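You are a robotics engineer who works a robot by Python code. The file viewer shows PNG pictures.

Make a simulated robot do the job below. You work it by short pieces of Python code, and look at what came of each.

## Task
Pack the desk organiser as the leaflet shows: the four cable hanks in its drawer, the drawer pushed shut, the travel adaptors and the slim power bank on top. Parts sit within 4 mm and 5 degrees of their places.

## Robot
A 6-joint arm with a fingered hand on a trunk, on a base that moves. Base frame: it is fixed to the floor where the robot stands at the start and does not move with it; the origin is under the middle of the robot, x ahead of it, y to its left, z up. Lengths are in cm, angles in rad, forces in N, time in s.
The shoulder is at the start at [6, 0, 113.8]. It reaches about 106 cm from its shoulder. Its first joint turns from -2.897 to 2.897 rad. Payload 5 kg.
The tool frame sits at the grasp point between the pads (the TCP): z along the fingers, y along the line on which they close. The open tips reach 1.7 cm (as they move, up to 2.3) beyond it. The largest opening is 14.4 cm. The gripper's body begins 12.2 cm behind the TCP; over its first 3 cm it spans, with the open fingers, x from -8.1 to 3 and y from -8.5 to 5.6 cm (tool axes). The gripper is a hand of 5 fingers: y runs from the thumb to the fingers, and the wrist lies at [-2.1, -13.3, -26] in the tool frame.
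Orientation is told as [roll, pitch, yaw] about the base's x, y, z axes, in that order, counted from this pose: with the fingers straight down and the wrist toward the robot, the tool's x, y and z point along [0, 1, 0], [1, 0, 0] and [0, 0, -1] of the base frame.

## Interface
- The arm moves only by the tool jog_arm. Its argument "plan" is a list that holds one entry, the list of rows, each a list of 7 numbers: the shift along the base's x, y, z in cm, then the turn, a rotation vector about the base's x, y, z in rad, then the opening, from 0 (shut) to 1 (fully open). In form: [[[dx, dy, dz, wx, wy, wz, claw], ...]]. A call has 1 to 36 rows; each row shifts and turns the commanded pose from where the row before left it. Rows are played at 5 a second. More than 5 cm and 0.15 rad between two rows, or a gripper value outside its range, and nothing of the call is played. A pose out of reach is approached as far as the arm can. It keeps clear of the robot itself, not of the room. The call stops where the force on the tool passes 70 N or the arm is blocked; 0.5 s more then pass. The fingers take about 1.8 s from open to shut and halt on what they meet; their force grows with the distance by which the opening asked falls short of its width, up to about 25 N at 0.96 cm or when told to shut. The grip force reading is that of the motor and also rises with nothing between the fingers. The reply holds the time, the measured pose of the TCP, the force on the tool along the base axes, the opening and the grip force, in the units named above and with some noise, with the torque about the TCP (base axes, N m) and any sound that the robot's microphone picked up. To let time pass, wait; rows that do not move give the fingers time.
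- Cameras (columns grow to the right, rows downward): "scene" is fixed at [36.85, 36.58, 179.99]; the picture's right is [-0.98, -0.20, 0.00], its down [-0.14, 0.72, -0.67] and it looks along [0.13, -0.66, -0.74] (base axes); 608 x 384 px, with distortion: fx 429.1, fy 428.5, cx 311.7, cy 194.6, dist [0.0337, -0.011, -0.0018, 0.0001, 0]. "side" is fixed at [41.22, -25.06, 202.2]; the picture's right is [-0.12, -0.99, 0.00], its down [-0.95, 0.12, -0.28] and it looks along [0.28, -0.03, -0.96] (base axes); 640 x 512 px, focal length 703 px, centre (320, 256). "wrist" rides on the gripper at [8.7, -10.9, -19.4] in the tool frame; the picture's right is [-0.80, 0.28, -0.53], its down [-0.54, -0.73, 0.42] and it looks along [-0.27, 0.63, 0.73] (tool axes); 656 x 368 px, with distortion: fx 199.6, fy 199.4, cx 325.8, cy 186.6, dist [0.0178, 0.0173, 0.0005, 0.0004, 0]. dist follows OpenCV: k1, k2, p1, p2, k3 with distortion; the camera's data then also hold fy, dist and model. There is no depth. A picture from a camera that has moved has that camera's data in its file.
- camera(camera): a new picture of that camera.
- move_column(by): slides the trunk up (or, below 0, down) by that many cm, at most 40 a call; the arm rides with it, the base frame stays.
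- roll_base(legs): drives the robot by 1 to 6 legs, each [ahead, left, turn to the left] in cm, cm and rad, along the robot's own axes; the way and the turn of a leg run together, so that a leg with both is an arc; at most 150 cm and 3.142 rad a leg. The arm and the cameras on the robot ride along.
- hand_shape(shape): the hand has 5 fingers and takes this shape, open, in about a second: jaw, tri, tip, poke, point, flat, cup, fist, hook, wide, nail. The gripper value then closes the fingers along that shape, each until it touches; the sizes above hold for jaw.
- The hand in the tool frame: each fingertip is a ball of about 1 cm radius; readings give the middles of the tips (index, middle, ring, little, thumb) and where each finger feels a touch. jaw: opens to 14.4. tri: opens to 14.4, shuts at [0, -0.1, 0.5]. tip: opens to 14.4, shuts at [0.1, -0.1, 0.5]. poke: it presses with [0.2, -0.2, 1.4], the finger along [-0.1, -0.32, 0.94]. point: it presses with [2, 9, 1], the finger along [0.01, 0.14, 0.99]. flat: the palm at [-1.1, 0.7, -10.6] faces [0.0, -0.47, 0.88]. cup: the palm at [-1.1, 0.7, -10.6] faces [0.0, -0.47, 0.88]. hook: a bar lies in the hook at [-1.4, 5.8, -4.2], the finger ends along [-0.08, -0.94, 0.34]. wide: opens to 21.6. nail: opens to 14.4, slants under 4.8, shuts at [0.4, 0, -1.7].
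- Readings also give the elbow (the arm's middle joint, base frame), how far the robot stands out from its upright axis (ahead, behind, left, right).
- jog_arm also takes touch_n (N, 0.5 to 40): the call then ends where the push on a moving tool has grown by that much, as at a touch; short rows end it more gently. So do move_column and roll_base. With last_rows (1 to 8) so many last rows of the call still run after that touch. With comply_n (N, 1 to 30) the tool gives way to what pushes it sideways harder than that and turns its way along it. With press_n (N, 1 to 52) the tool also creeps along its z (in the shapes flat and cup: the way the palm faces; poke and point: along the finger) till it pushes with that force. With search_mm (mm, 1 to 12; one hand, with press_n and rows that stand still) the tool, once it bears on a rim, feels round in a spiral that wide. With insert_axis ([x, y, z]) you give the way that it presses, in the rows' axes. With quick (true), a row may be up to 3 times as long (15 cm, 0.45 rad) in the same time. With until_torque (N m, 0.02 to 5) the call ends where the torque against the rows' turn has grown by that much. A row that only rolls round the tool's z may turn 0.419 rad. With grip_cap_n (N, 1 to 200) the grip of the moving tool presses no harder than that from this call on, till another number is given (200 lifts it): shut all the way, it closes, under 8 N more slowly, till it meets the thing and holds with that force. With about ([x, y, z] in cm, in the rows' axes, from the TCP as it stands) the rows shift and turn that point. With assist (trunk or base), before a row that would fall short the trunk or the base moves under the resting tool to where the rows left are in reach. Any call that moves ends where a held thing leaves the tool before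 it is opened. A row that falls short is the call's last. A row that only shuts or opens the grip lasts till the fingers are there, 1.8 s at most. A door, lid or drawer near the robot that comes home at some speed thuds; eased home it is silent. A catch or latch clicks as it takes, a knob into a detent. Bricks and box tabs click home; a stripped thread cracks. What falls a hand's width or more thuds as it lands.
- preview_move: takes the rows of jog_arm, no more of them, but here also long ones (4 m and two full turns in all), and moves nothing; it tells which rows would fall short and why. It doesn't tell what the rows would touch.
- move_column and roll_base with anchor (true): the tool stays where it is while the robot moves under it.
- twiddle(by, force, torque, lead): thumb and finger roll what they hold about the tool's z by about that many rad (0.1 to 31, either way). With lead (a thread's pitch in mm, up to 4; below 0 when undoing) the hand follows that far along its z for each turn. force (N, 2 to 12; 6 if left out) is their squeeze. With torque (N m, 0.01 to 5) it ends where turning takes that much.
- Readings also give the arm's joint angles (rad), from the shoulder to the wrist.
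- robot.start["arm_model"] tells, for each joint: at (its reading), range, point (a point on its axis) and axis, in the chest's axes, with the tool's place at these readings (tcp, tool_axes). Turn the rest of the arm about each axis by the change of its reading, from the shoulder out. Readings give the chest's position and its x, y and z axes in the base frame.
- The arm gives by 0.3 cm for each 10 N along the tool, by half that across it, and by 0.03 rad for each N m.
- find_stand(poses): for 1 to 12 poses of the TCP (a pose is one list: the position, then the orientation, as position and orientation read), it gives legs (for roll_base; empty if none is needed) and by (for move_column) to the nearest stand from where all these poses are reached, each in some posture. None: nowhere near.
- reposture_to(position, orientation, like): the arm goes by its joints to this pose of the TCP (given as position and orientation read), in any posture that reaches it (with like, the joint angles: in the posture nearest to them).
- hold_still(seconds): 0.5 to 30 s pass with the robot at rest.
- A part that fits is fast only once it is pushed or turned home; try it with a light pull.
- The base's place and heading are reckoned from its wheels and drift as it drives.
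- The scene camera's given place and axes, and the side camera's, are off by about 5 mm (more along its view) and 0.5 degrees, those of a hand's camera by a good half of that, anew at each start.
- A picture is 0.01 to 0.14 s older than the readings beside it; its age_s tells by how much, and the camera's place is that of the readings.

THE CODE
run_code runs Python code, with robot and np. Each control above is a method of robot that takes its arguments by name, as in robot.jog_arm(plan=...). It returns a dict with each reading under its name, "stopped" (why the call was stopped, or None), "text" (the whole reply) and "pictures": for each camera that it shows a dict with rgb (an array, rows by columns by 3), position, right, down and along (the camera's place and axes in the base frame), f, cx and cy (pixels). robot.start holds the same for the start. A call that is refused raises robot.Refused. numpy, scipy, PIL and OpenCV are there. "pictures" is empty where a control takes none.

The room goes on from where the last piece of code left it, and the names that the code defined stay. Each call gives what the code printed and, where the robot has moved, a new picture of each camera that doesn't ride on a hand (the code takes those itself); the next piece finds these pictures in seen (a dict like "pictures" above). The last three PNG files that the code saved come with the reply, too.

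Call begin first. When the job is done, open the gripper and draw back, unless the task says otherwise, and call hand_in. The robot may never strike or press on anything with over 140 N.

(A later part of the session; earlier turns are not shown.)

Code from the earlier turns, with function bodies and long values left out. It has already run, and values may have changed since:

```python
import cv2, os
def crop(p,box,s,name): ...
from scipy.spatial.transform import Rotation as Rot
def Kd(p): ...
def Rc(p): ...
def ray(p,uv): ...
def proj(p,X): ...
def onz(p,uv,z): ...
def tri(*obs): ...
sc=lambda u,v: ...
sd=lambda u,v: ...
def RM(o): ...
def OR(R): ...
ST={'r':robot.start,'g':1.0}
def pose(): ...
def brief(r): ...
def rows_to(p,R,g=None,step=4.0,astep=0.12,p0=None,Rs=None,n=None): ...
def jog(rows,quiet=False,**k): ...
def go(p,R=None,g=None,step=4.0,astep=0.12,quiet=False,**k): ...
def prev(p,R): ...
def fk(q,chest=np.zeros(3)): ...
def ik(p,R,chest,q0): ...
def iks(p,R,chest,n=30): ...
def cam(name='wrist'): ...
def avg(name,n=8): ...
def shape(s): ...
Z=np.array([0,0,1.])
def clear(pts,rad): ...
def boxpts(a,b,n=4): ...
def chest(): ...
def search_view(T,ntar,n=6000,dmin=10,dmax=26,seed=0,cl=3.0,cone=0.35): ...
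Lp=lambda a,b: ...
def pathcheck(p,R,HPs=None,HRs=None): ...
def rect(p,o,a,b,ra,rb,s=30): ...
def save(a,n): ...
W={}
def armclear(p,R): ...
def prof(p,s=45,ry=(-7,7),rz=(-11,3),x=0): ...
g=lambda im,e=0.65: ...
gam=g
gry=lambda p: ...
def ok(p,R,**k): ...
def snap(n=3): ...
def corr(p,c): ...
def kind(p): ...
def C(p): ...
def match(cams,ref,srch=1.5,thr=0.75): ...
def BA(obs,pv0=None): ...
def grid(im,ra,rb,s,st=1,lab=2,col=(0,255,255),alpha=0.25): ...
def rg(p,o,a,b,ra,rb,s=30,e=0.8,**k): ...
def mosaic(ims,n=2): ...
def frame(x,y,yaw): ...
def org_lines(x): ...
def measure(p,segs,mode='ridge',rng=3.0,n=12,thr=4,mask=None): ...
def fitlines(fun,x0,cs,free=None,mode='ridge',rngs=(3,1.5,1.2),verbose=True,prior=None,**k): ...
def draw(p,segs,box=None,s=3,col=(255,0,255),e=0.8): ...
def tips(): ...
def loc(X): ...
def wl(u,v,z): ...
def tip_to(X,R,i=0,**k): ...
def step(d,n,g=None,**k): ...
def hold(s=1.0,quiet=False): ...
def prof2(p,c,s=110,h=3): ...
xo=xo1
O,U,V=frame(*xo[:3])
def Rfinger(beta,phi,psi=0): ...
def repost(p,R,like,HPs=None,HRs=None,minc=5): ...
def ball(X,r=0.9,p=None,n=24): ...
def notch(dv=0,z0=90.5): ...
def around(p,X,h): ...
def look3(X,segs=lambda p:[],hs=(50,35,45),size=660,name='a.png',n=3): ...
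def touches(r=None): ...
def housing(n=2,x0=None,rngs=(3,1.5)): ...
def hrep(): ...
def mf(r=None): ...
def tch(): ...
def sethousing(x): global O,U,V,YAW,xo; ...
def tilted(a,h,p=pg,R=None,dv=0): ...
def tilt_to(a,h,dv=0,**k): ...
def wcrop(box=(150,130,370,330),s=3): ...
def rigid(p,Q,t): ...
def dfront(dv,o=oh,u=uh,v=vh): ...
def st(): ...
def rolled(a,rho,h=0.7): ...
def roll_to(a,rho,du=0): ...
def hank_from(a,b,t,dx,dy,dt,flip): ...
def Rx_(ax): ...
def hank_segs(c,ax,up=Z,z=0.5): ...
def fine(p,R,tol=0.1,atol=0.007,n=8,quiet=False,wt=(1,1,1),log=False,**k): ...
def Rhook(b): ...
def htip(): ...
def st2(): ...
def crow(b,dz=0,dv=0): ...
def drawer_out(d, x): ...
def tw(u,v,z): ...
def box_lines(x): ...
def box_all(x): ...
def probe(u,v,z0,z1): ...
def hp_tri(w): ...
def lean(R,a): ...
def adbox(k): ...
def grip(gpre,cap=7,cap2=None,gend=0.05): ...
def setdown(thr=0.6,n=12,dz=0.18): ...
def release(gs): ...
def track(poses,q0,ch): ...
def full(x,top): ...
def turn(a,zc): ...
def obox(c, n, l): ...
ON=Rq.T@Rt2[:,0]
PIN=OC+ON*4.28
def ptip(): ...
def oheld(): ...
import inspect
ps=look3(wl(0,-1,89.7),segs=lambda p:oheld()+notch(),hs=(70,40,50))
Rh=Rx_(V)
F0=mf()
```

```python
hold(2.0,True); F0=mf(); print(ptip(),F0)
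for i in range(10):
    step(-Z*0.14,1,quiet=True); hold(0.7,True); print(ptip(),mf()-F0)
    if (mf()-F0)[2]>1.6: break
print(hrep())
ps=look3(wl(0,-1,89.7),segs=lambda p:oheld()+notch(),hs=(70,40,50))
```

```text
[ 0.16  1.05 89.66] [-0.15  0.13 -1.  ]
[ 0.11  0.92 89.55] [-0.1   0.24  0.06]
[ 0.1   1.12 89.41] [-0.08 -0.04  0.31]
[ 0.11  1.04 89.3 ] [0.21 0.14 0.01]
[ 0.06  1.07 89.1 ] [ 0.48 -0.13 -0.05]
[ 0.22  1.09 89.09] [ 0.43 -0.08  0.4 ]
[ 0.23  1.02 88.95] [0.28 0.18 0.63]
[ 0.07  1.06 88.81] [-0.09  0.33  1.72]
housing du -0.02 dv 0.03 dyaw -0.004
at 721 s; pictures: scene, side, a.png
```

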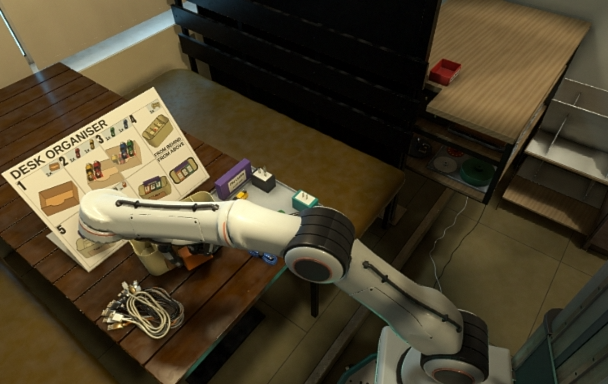

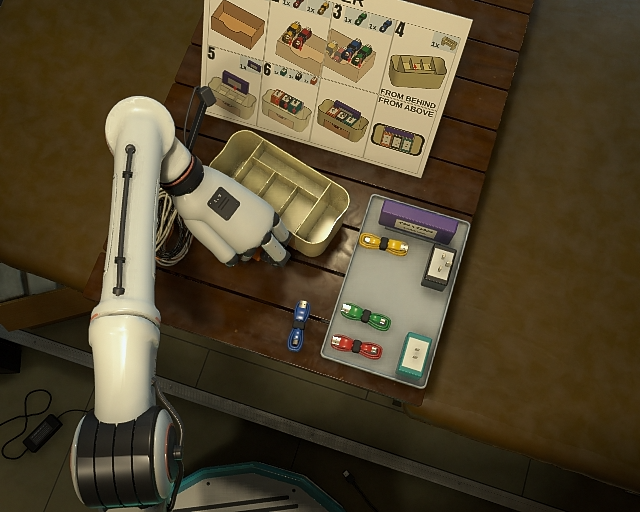

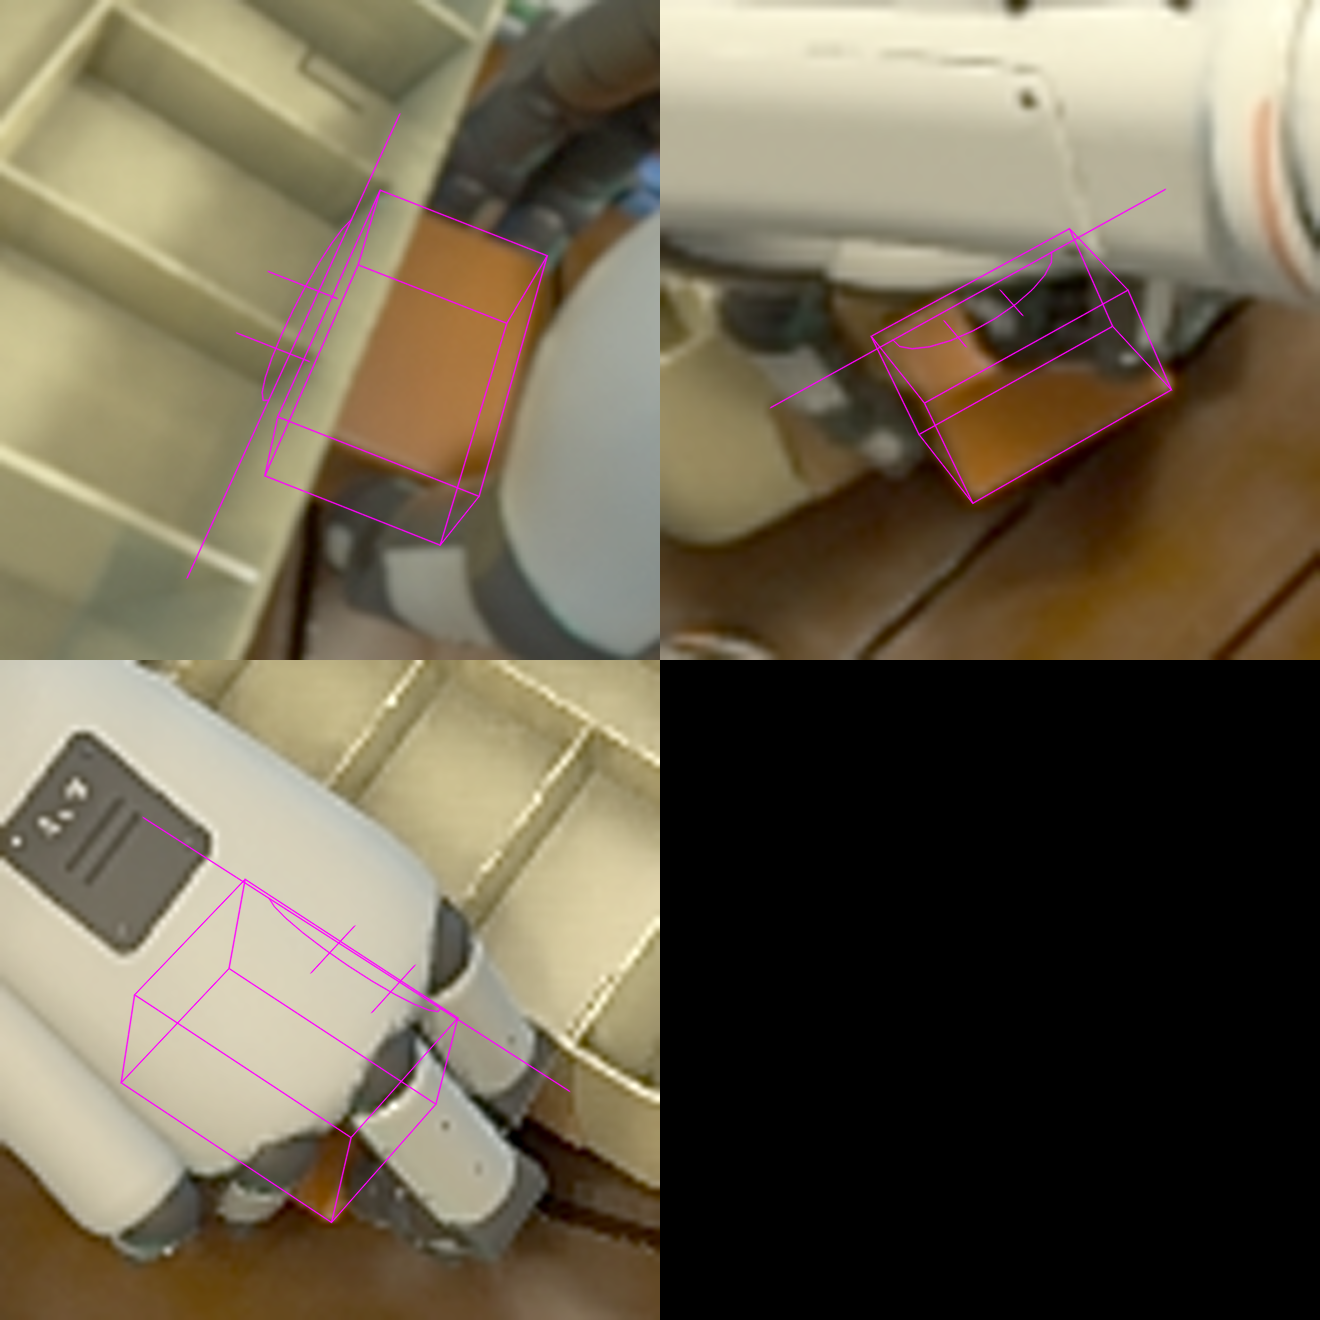

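```python
for i in range(6):
    step(-V*0.25,1,quiet=True); hold(0.7,True); print(ptip(),mf()-F0, hrep(), [l for l in touches() if 'sound' in l or 'heard' in l])
ps=look3(wl(0,-1,89.7),segs=lambda p:oheld()+notch(),hs=(70,40,50))
```

```text
[ 0.18  0.68 88.77] [0.41 0.85 1.79] housing du 0.01 dv -0.04 dyaw 0.000 []
[ 0.18  0.58 88.74] [0.46 0.63 1.61] housing du -0.05 dv -0.17 dyaw -0.010 []
[ 0.26  0.45 88.89] [0.58 0.47 1.96] housing du -0.08 dv -0.36 dyaw -0.014 []
[ 0.28  0.12 88.68] [0.41 0.84 2.8 ] housing du -0.06 dv -0.49 dyaw -0.011 []
[ 0.22 -0.09 88.77] [0.1  0.73 2.5 ] housing du -0.07 dv 0.01 dyaw -0.018 []
[ 0.24 -0.53 88.7 ] [-0.12  0.67  3.14] housing du -0.10 dv 0.25 dyaw -0.013 []
at 729 s; pictures: scene, side, a.png
```

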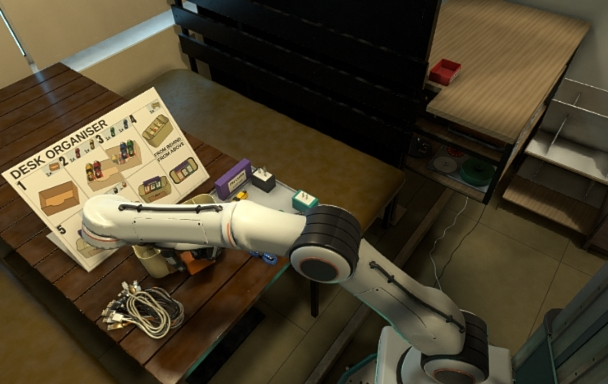

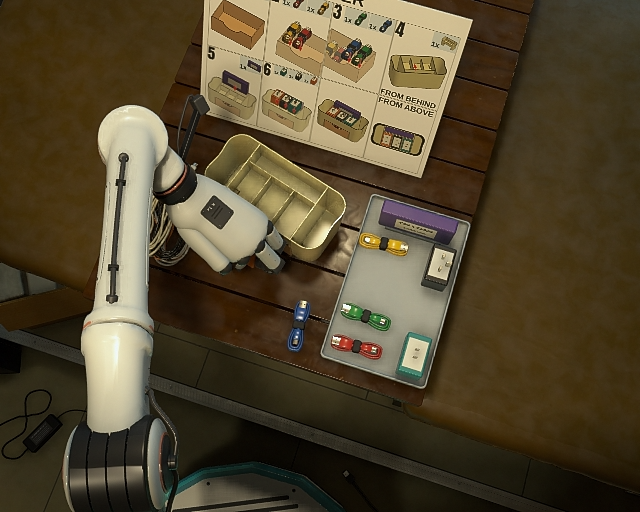

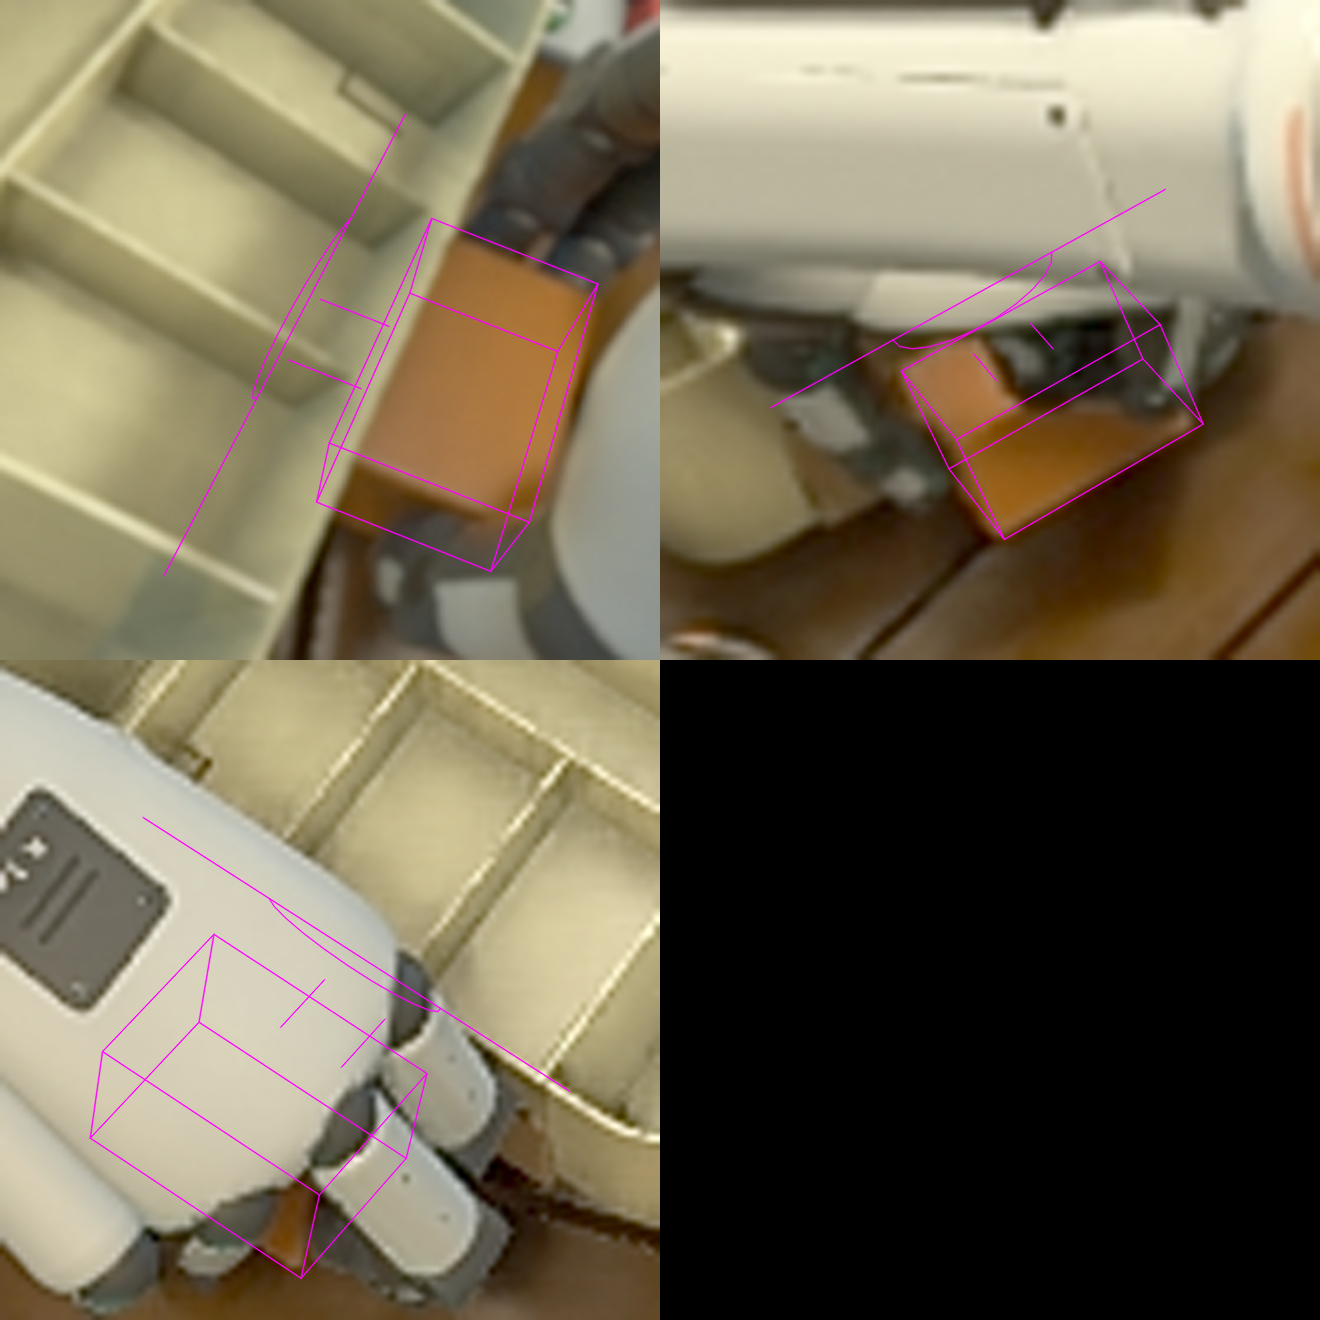

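```python
x0=np.array(xo).copy(); x0[:2]-=1.3*V[:2]
x,d=housing(4,x0,rngs=(3,2,1.5)); print(x,xo); sethousing(x); print(ptip())
save(draw(d,org_lines(x),around(d,wl(0,3,92),110),4),'a.png')
print(W.keys())
ps=look3(wl(0,-1,89.7),segs=lambda p:oheld()+notch(),hs=(70,60,50),name='b.png')
```

```text
[ 80.45 -19.    -0.72  94.73   6.8   10.94   7.43  94.     2.27  93.66] [ 81.1  -19.72  -0.71  94.73   6.8   10.94   7.43  94.     2.27  93.66]
[ 0.36  0.43 88.7 ]
dict_keys(['l1', 'l2', 'l4', 'l5', 'n0', 'n1', 'pn', 'pt', 'pp'])
at 730 s; pictures: scene, side, a.png, b.png
```

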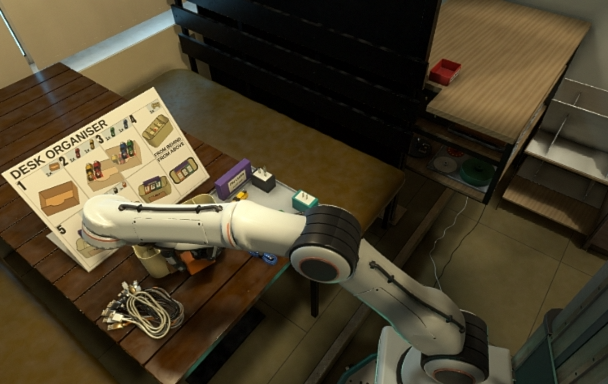

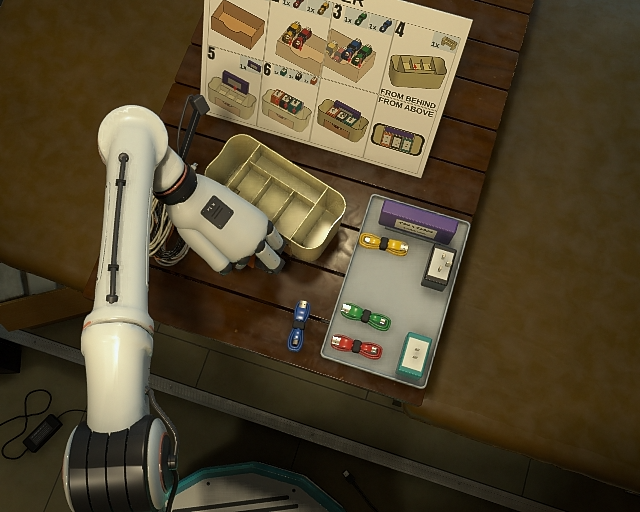

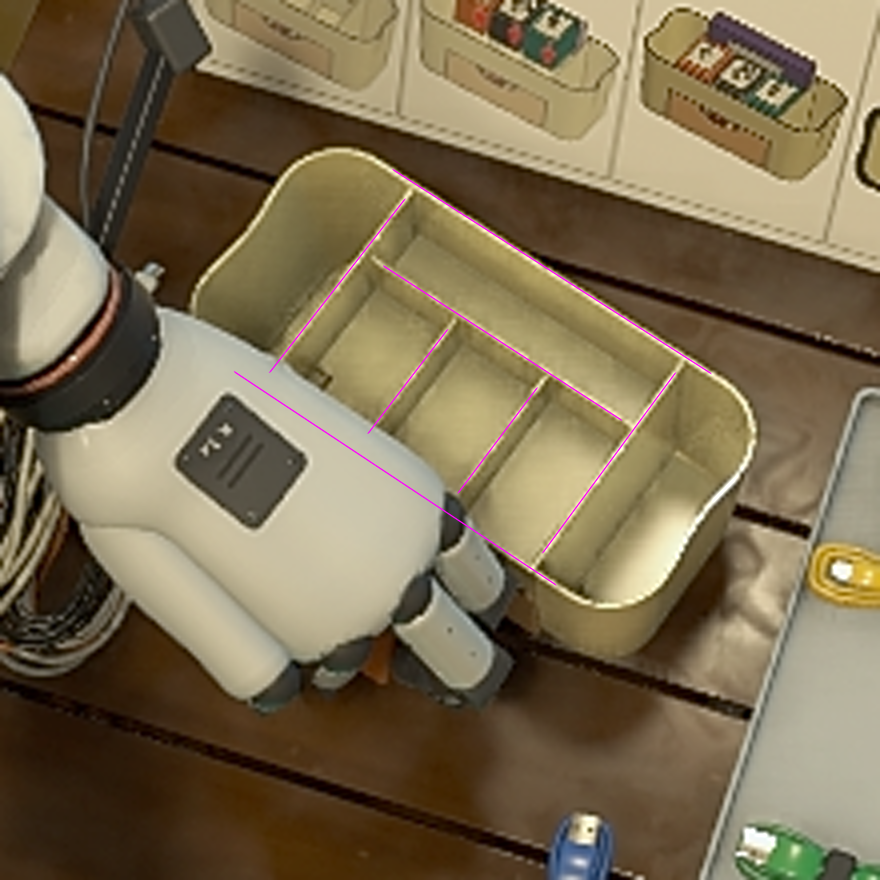

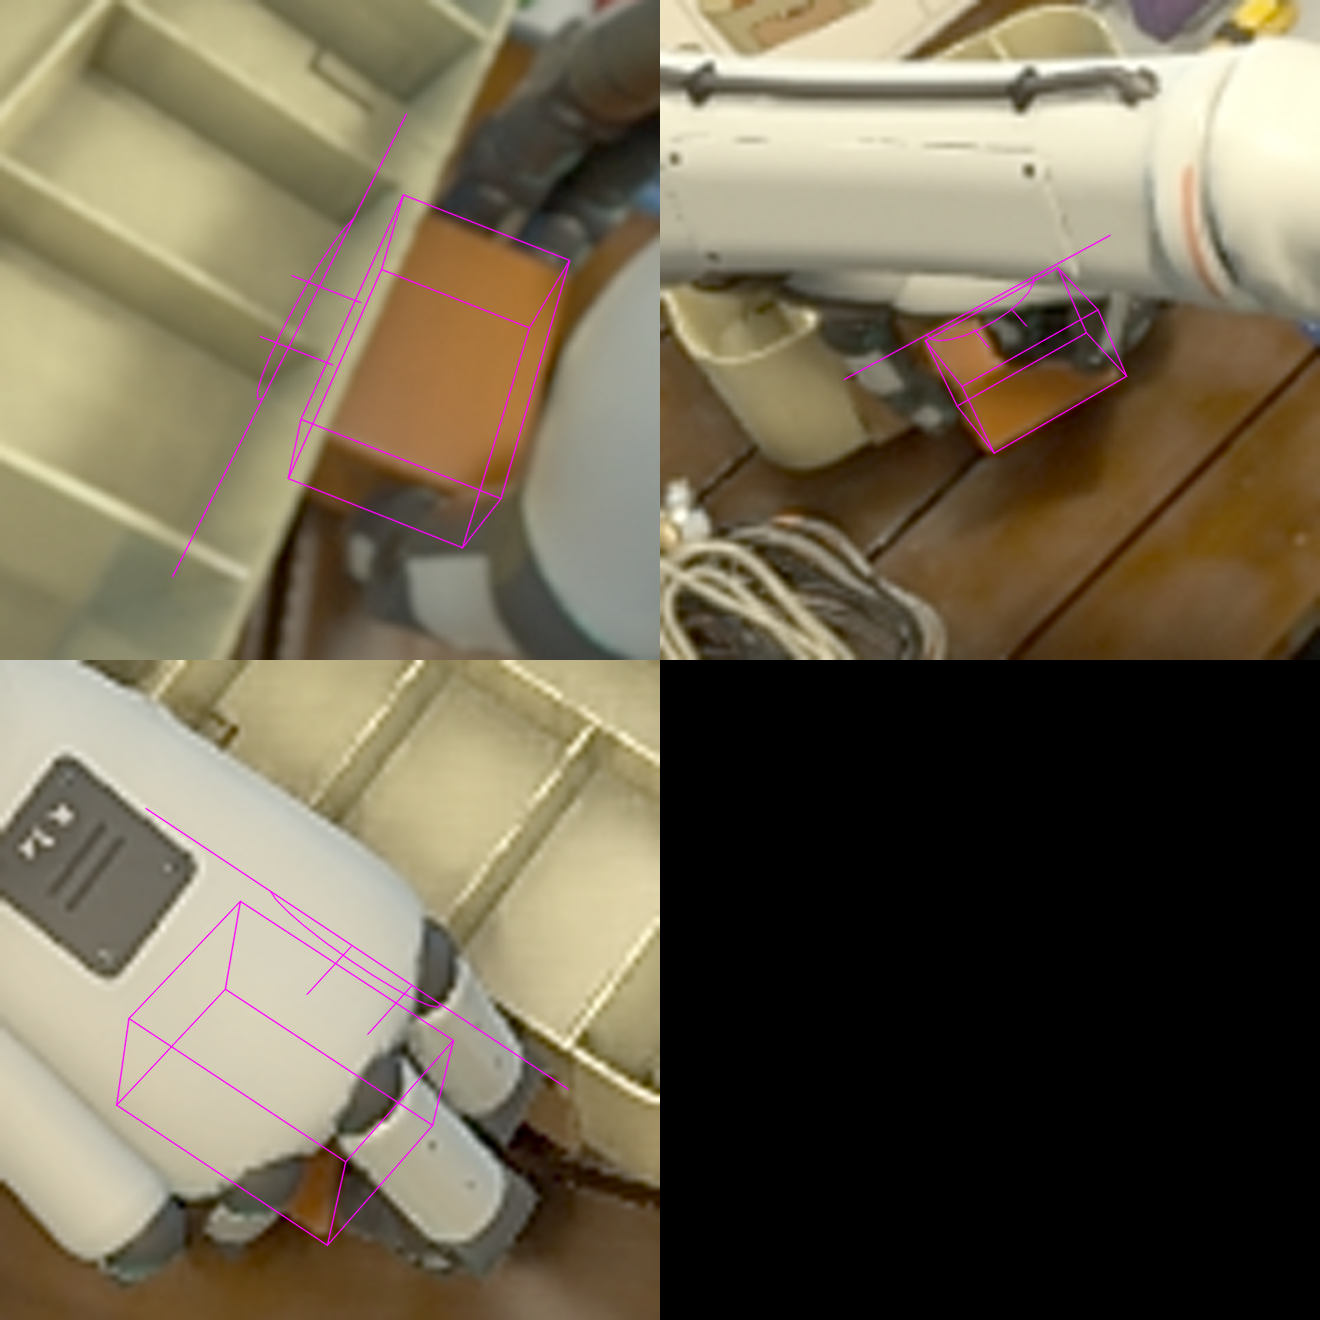

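```python
sc=C(avg('scene',10)); sd=C(avg('side',10))
def dface(dv):
    return [(wl(-6.55,-dv,85.35),wl(6.55,-dv,85.35)),(wl(-6.55,-dv,85.35),wl(-6.55,-dv,90.45)),(wl(6.55,-dv,85.35),wl(6.55,-dv,90.45)),(wl(-6.55,-dv,90.45),wl(6.55,-dv,90.45))]
ims=[]
for p,X,h in [(sc,wl(-6.5,0,87.5),22),(sd,wl(6.5,0,88),24)]:
    ims+=[cv2.resize(draw(p,s_,around(p,X,h),600/(2*h),e=0.55),(600,600)) for s_ in ([],dface(0))]
save(mosaic(ims),'a.png')
save(np.hstack([gam(W['l1']['rgb'],0.8),gam(W['l2']['rgb'],0.8)]),'b.png')
```

```text
at 730 s; pictures: a.png, b.png
```

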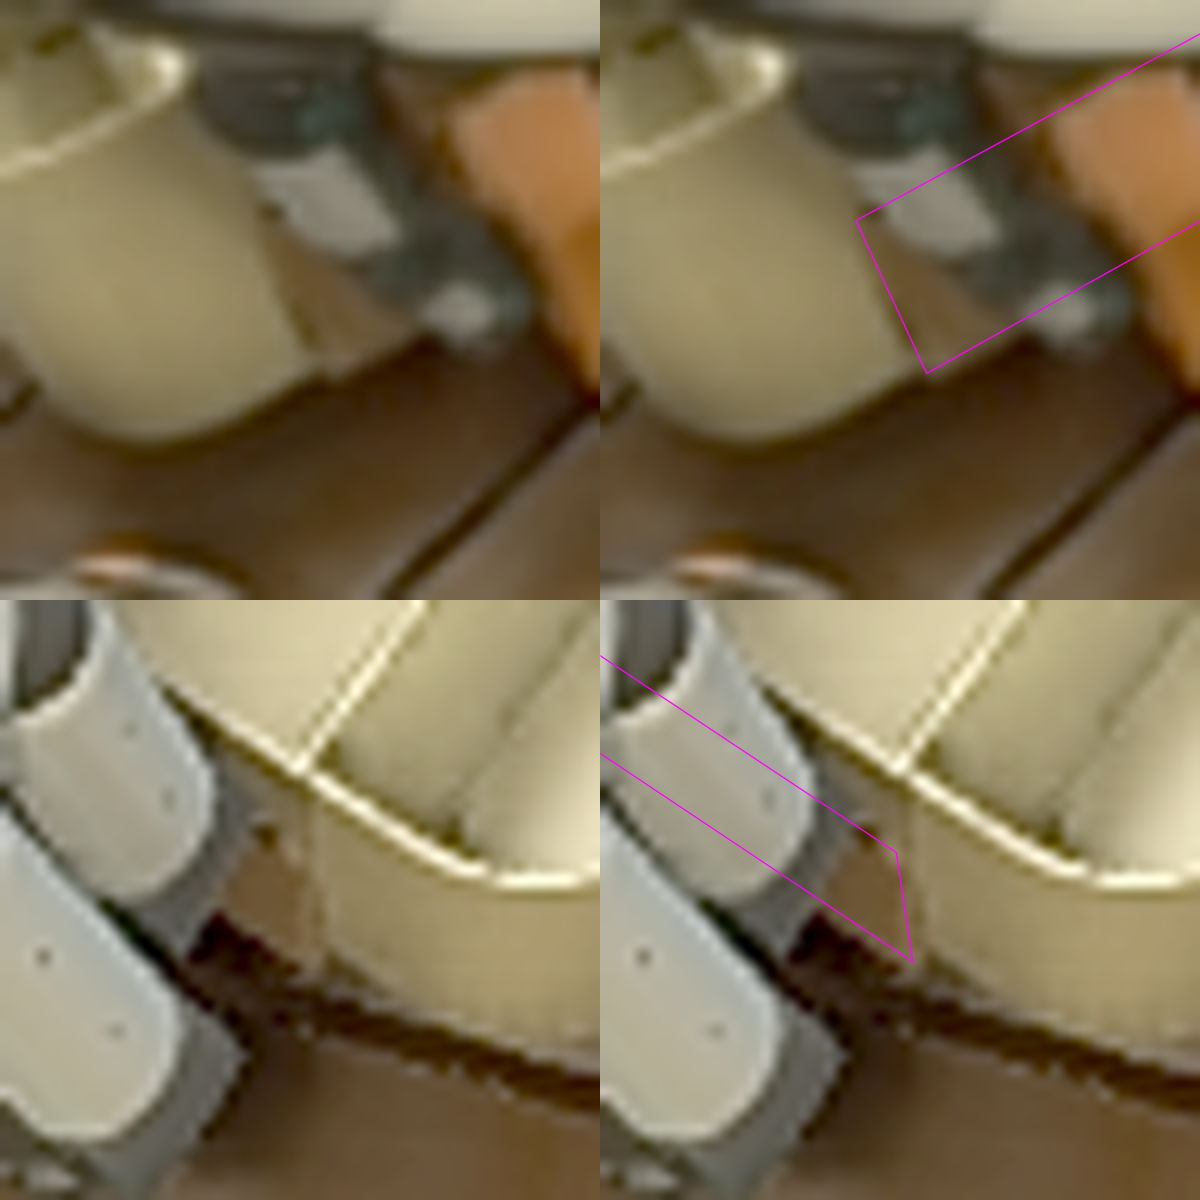

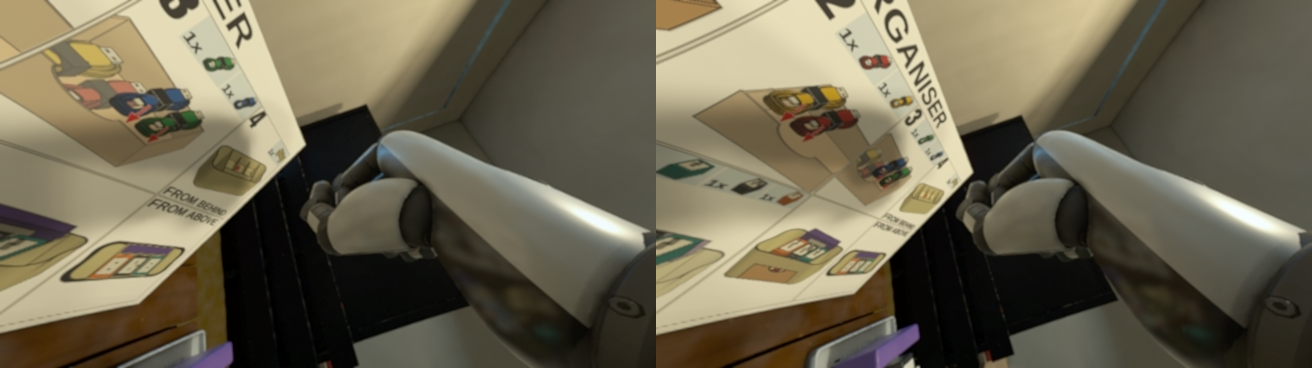

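```python
def hfit(dv=0,n=3):
    x0=np.array(xo).copy(); x0[:2]+=dv*V[:2]; d=C(avg('side',n))
    x=fitlines(org_lines,x0,[d],free=[0,1,2],rngs=(3,2,1.5),verbose=False); l=loc([x[0],x[1],0]); dy=x[2]-xo[2]; sethousing(x)
    return 'housing moved du %.2f dv %.2f dyaw %.3f'%(l[0],l[1],dy)
step(Z*0.8,3,quiet=True); hold(1.5,True); print(ptip(),mf(),hfit())
Rh=Rx_(V); PC=np.array(PIN)-0.85*np.array(ON)
fine(wl(0.15,1.05,89.6)-Rh@PIN,Rh,tol=0.12); hold(2,True); F0=mf(); print(ptip(),F0,hfit())
Pc=wl(0.15,0.28,89.2)
for lam in (0.1,0.2,0.3,0.45):
    R=Rot.from_rotvec(-U*lam).as_matrix()@Rh
    print(lam,(R@np.array([0,0,-1.]))@V,ok(Pc-R@PC,R))
```

```text
[ 0.27  0.39 89.35] [ 0.09  0.02 -0.76] housing moved du -0.01 dv -0.01 dyaw -0.001
fine: err [-0.09  0.09  0.05] [0.002, 0.002, 0.002] it 8
[ 0.13  0.92 89.62] [ 0.07  0.04 -0.86] housing moved du 0.01 dv 0.00 dyaw 0.001
0.1 0.09983341664682818 True
0.2 0.19866933079506127 True
PREVIEW would fall short: row 3 (row 3: joint 5 at its end (1 is at the shoulder); short by 0.3 cm and 0.07 rad; the last pose is in reach with the trunk moved by 5.0 cm; with assist the robot looks for a place from which the rows are in reach)
0.3 0.2955202066613396 False
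PREVIEW would fall short: row 3, 4 (row 3: joint 5 at its end (1 is at the shoulder); short by 0.5 cm and 0.105 rad; no clear posture reaches the last pose from here; it does with the base 10.0 cm ahead and 0.0 to the left; it does with the tool turned by [0.0, -0.506, -0.157] rad about the base axes; with assist the robot looks for a place from which the rows are in reach)
0.45 0.43496553411123023 False
at 738 s; pictures: scene, side
```

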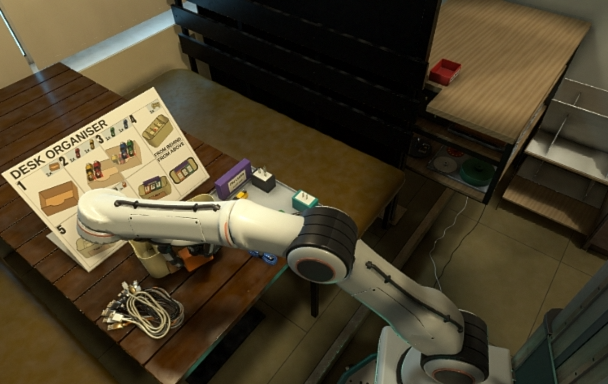

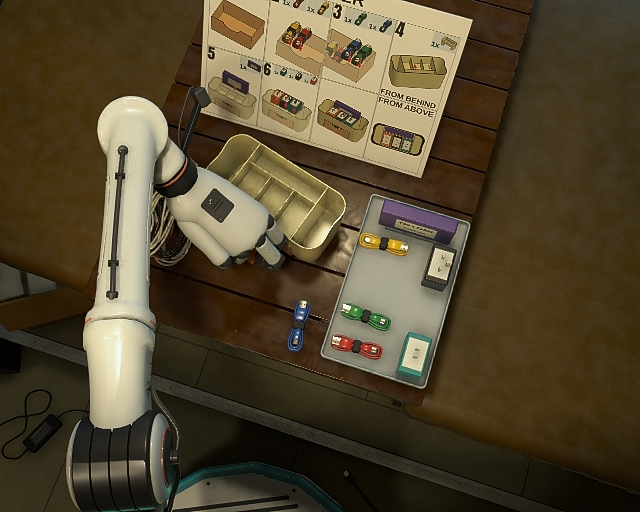

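```python
print([j['range'] for j in robot.start['arm_model']['joints']] if isinstance(robot.start['arm_model'],dict) and 'joints' in robot.start['arm_model'] else robot.start['arm_model'])
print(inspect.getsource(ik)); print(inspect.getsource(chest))
q=np.array(ST['r']['joint angles']); print(q)
c=chest()
for dz in (0,8,15,19):
    cc=(c[0]+Z*dz,c[1]) if isinstance(c,tuple) else None
    qq=q.copy()
    for lam in (0,0.15,0.3,0.45,0.6):
        R=Rot.from_rotvec(-U*lam).as_matrix()@Rh
        qq,e=ik(Pc-R@PC,R,cc,qq); print(dz,lam,qq,round(e,2))
```

```text
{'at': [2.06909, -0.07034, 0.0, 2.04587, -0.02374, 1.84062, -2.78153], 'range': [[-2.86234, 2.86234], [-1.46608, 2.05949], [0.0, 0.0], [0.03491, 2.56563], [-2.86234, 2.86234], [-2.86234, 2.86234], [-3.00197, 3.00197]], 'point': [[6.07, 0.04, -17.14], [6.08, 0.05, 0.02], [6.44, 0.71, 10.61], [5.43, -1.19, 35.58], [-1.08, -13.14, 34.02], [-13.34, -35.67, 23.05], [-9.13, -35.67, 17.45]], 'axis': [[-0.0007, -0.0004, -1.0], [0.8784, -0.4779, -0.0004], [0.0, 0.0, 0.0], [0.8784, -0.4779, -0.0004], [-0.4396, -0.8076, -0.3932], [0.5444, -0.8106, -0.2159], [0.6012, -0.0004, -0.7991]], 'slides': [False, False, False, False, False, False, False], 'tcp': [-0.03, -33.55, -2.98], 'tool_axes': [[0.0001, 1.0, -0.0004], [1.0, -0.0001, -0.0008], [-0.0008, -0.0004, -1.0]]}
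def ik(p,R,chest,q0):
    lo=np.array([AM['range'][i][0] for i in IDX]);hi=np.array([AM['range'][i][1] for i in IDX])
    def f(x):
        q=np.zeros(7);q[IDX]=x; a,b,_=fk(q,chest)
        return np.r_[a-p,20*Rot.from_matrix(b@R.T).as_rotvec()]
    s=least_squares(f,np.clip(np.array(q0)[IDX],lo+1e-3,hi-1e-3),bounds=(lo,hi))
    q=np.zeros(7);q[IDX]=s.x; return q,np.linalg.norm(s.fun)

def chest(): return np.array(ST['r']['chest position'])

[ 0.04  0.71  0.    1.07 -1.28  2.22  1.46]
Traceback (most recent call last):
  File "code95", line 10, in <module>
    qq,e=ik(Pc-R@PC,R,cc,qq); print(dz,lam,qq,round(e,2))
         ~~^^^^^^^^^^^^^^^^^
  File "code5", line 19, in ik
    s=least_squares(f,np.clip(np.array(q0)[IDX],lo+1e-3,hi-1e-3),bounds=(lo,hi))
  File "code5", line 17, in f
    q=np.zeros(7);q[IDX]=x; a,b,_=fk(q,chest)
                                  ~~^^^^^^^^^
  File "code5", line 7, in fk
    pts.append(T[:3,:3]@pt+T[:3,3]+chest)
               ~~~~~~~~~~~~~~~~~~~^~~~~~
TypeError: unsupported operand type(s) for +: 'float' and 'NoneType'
at 738 s; pictures: none, as the robot has not moved
```

```python
for dz,dx,dy in ((0,0,0),(10,0,0),(18,0,0),(0,12,0),(15,12,0),(15,0,10),(15,10,10),(15,10,-10)):
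    cc=chest()+np.array([dx,dy,dz]); qq=q.copy(); out=[]
    for lam in (0,0.15,0.3,0.45,0.6):
        R=Rot.from_rotvec(-U*lam).as_matrix()@Rh
        qq,e=ik(Pc-R@PC,R,cc,qq); out.append('%.2f/%.2f/%.2f(%.1f)'%(qq[3],qq[4],qq[5],e))
    print(dz,dx,dy,out)
```

```text
0 0 0 ['1.09/-1.27/2.19(0.0)', '0.85/-1.44/2.50(0.0)', '0.66/-1.72/2.86(0.9)', '0.66/-1.69/2.86(3.2)', '0.66/-1.66/2.86(5.6)']
10 0 0 ['1.21/-1.11/1.93(0.0)', '1.00/-1.19/2.17(0.0)', '0.72/-1.41/2.54(0.0)', '0.54/-1.67/2.86(1.3)', '0.55/-1.64/2.86(3.7)']
18 0 0 ['1.24/-1.04/1.77(0.0)', '1.04/-1.08/1.99(0.0)', '0.77/-1.22/2.30(0.0)', '0.38/-1.67/2.86(0.5)', '0.41/-1.63/2.86(2.8)']
0 12 0 ['1.64/-1.12/1.93(0.0)', '1.50/-1.16/2.11(0.0)', '1.35/-1.25/2.32(0.0)', '1.18/-1.44/2.61(0.0)', '1.07/-1.65/2.86(1.0)']
15 12 0 ['1.76/-0.97/1.56(0.0)', '1.62/-0.96/1.72(0.0)', '1.47/-0.99/1.91(0.0)', '1.31/-1.07/2.12(0.0)', '1.12/-1.23/2.40(0.0)']
15 0 10 ['1.17/-1.10/1.77(0.0)', '0.93/-1.17/2.03(0.0)', '0.55/-1.41/2.44(0.0)', '0.26/-1.77/2.86(1.6)', '0.29/-1.75/2.86(4.0)']
15 10 10 ['1.63/-1.03/1.53(0.0)', '1.46/-1.04/1.72(0.0)', '1.28/-1.09/1.94(0.0)', '1.06/-1.22/2.21(0.0)', '0.79/-1.49/2.59(0.0)']
15 10 -10 ['1.66/-0.93/1.69(0.0)', '1.54/-0.92/1.83(0.0)', '1.41/-0.95/2.01(0.0)', '1.25/-1.03/2.22(0.0)', '1.08/-1.19/2.50(0.0)']
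at 738 s; pictures: none, as the robot has not moved
```

```python
r=robot.move_column(by=18,anchor=True); ST['r']=r; brief(r); print(r['joint angles'],r['chest position'],ptip(),hfit())
Rh=Rx_(V); Pc=wl(0.15,0.28,89.2)
fine(Pc+Z*0.4-Rh@PC,Rh,tol=0.12); hold(2,True); F0=mf(); print(ptip(),F0)
def corner(p): return cv2.resize(draw(p,[],around(p,wl(-6.5,0,87.5),20),400/40,e=0.55),(400,400))
def corner2(p): return cv2.resize(draw(p,[],around(p,wl(6.5,0,88),22),400/44,e=0.55),(400,400))
ims=[];ims2=[]
for lam in (0.08,0.16,0.22):
    R=Rot.from_rotvec(-U*lam).as_matrix()@Rh
    go(Pc-R@PC,R,astep=0.03,step=0.3,quiet=True); fine(Pc-R@PC,R,tol=0.12,n=2,quiet=True); hold(1,True)
    print(lam,hfit(),ptip(),mf()-F0,tch()); ims.append(corner(C(avg('scene',4)))); ims2.append(corner2(C(avg('side',4))))
save(mosaic(ims+ims2,3),'a.png')
```

```text
pos [ 78.05 -17.    92.11] ori [-0.003, 0.0, -2.29] F [-0.7, -0.2, -1.2] T [-0.02, -0.02, 0.0] w 5.75 gf 24.0 stop None
[0.044, 0.883, 0.0, 1.23, -1.044, 1.789, 1.85] [12.26, -2.8, 116.74] [ 0.07  1.16 89.53] housing moved du -0.01 dv 0.01 dyaw -0.002
fine: err [-0.01 -0.02  0.07] [0.002, 0.002, 0.003] it 2
[ 0.15  1.08 89.38] [ 0.19  0.13 -0.98]
0.08 housing moved du 0.01 dv 0.00 dyaw 0.001 [ 0.1   1.01 88.82] [-0.21 -0.66  0.05] touch: [[1.25, 3.14, 0.56], [-1.2, 3.21, 0.57], -, -, [-0.04, -3.38, 0.35]]
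0.16 housing moved du 0.05 dv 0.35 dyaw 0.010 [-0.04  0.54 88.81] [0.15 0.36 0.86] touch: [[1.36, 3.26, 0.63], [-1.24, 3.23, 0.63], -, -, [0.01, -3.44, 0.38]]
0.22 housing moved du 0.15 dv 0.20 dyaw 0.025 [ 0.02  0.47 88.73] [-0.07 -0.53  2.11] touch: [[1.21, 3.2, 0.58], [-1.17, 3.15, 0.53], -, -, [-0.02, -3.37, 0.4]]
at 753 s; pictures: scene, side, a.png
```

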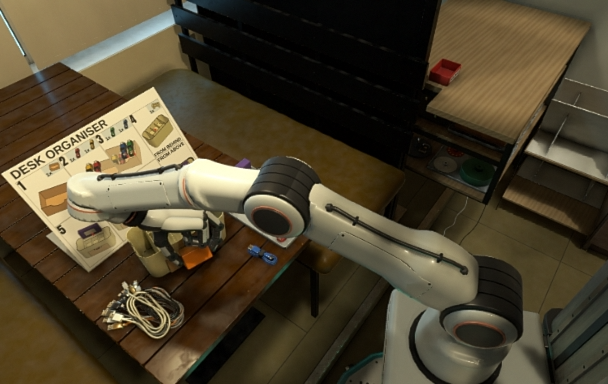

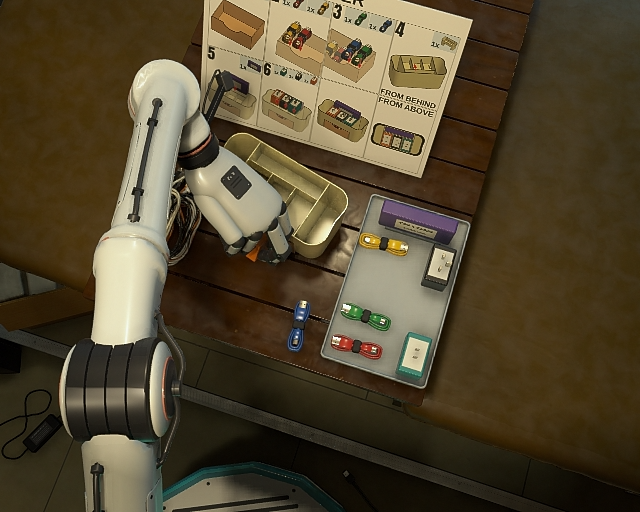

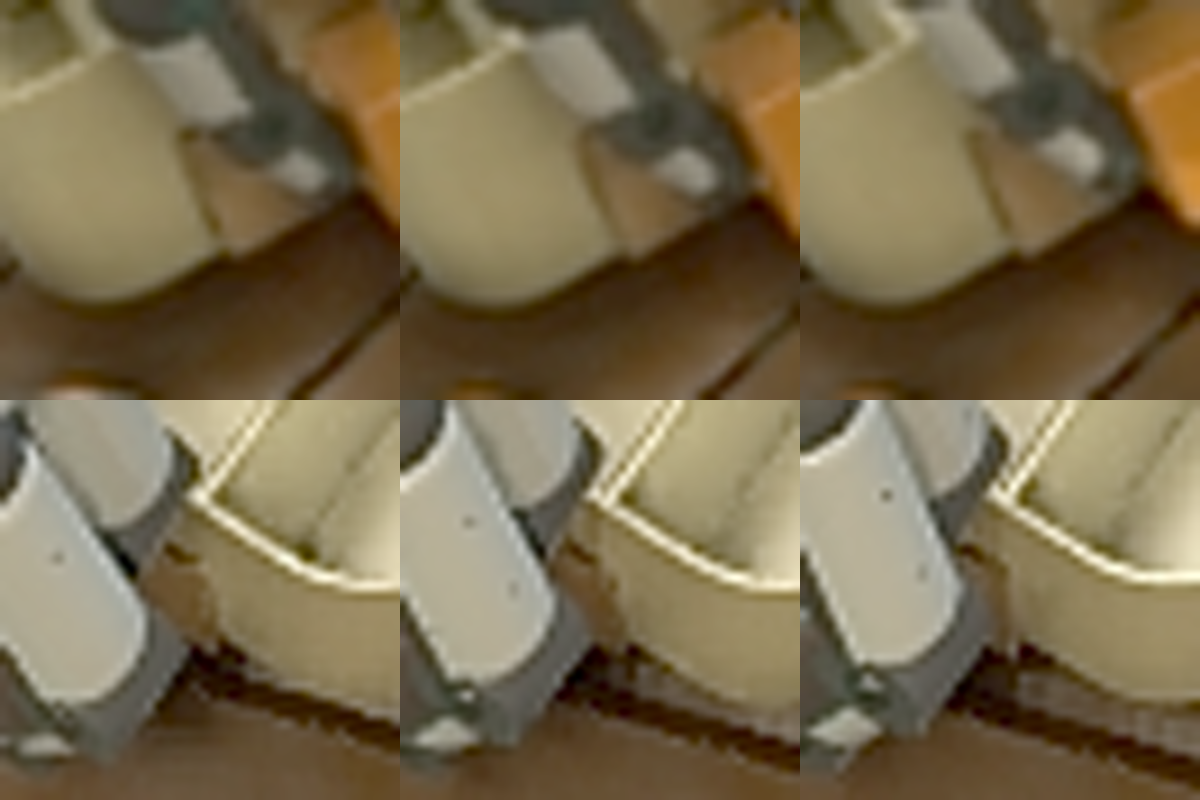

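```python
ims=[];ims2=[]
for lam in (0.27,0.32,0.37):
    R=Rot.from_rotvec(-U*lam).as_matrix()@Rh
    go(Pc-R@PC,R,astep=0.025,step=0.3,quiet=True); hold(1.2,True)
    print(lam,hfit(),ptip(),mf()-F0,ST['r']['wrist_torque'],tch(),[l for l in touches() if 'sound' in l or 'hear' in l]); ims.append(corner(C(avg('scene',4)))); ims2.append(corner2(C(avg('side',4))))
    if (mf()-F0)[2]>7: break
while len(ims)<3: ims.append(ims[0]*0); ims2.append(ims[0]*0)
save(mosaic(ims+ims2,3),'a.png')
ps=look3(wl(0,-1,89.7),segs=lambda p:oheld(),hs=(70,40,50),name='b.png')
```

```text
0.27 housing moved du -0.06 dv 0.16 dyaw 0.017 [-0.04  0.18 88.65] [-0.44 -0.59  0.97] [-0.06, -0.02, -0.01] touch: [[1.3, 3.16, 0.6], [-1.14, 3.21, 0.6], -, -, [-0.02, -3.42, 0.33]] []
0.32 housing moved du 0.13 dv 0.29 dyaw 0.027 [ 0.01  0.01 88.67] [-0.01 -0.38  0.28] [-0.05, 0.0, -0.04] touch: [[1.26, 3.2, 0.63], [-1.14, 3.18, 0.63], -, -, [0.0, -3.34, 0.4]] []
0.37 housing moved du 0.03 dv 0.18 dyaw 0.012 [-0.28 -0.22 88.7 ] [ 0.1  -0.33  0.76] [-0.02, -0.03, -0.02] touch: [[1.18, 3.16, 0.62], [-1.17, 3.14, 0.58], -, -, [0.04, -3.35, 0.41]] []
at 760 s; pictures: scene, side, a.png, b.png
```

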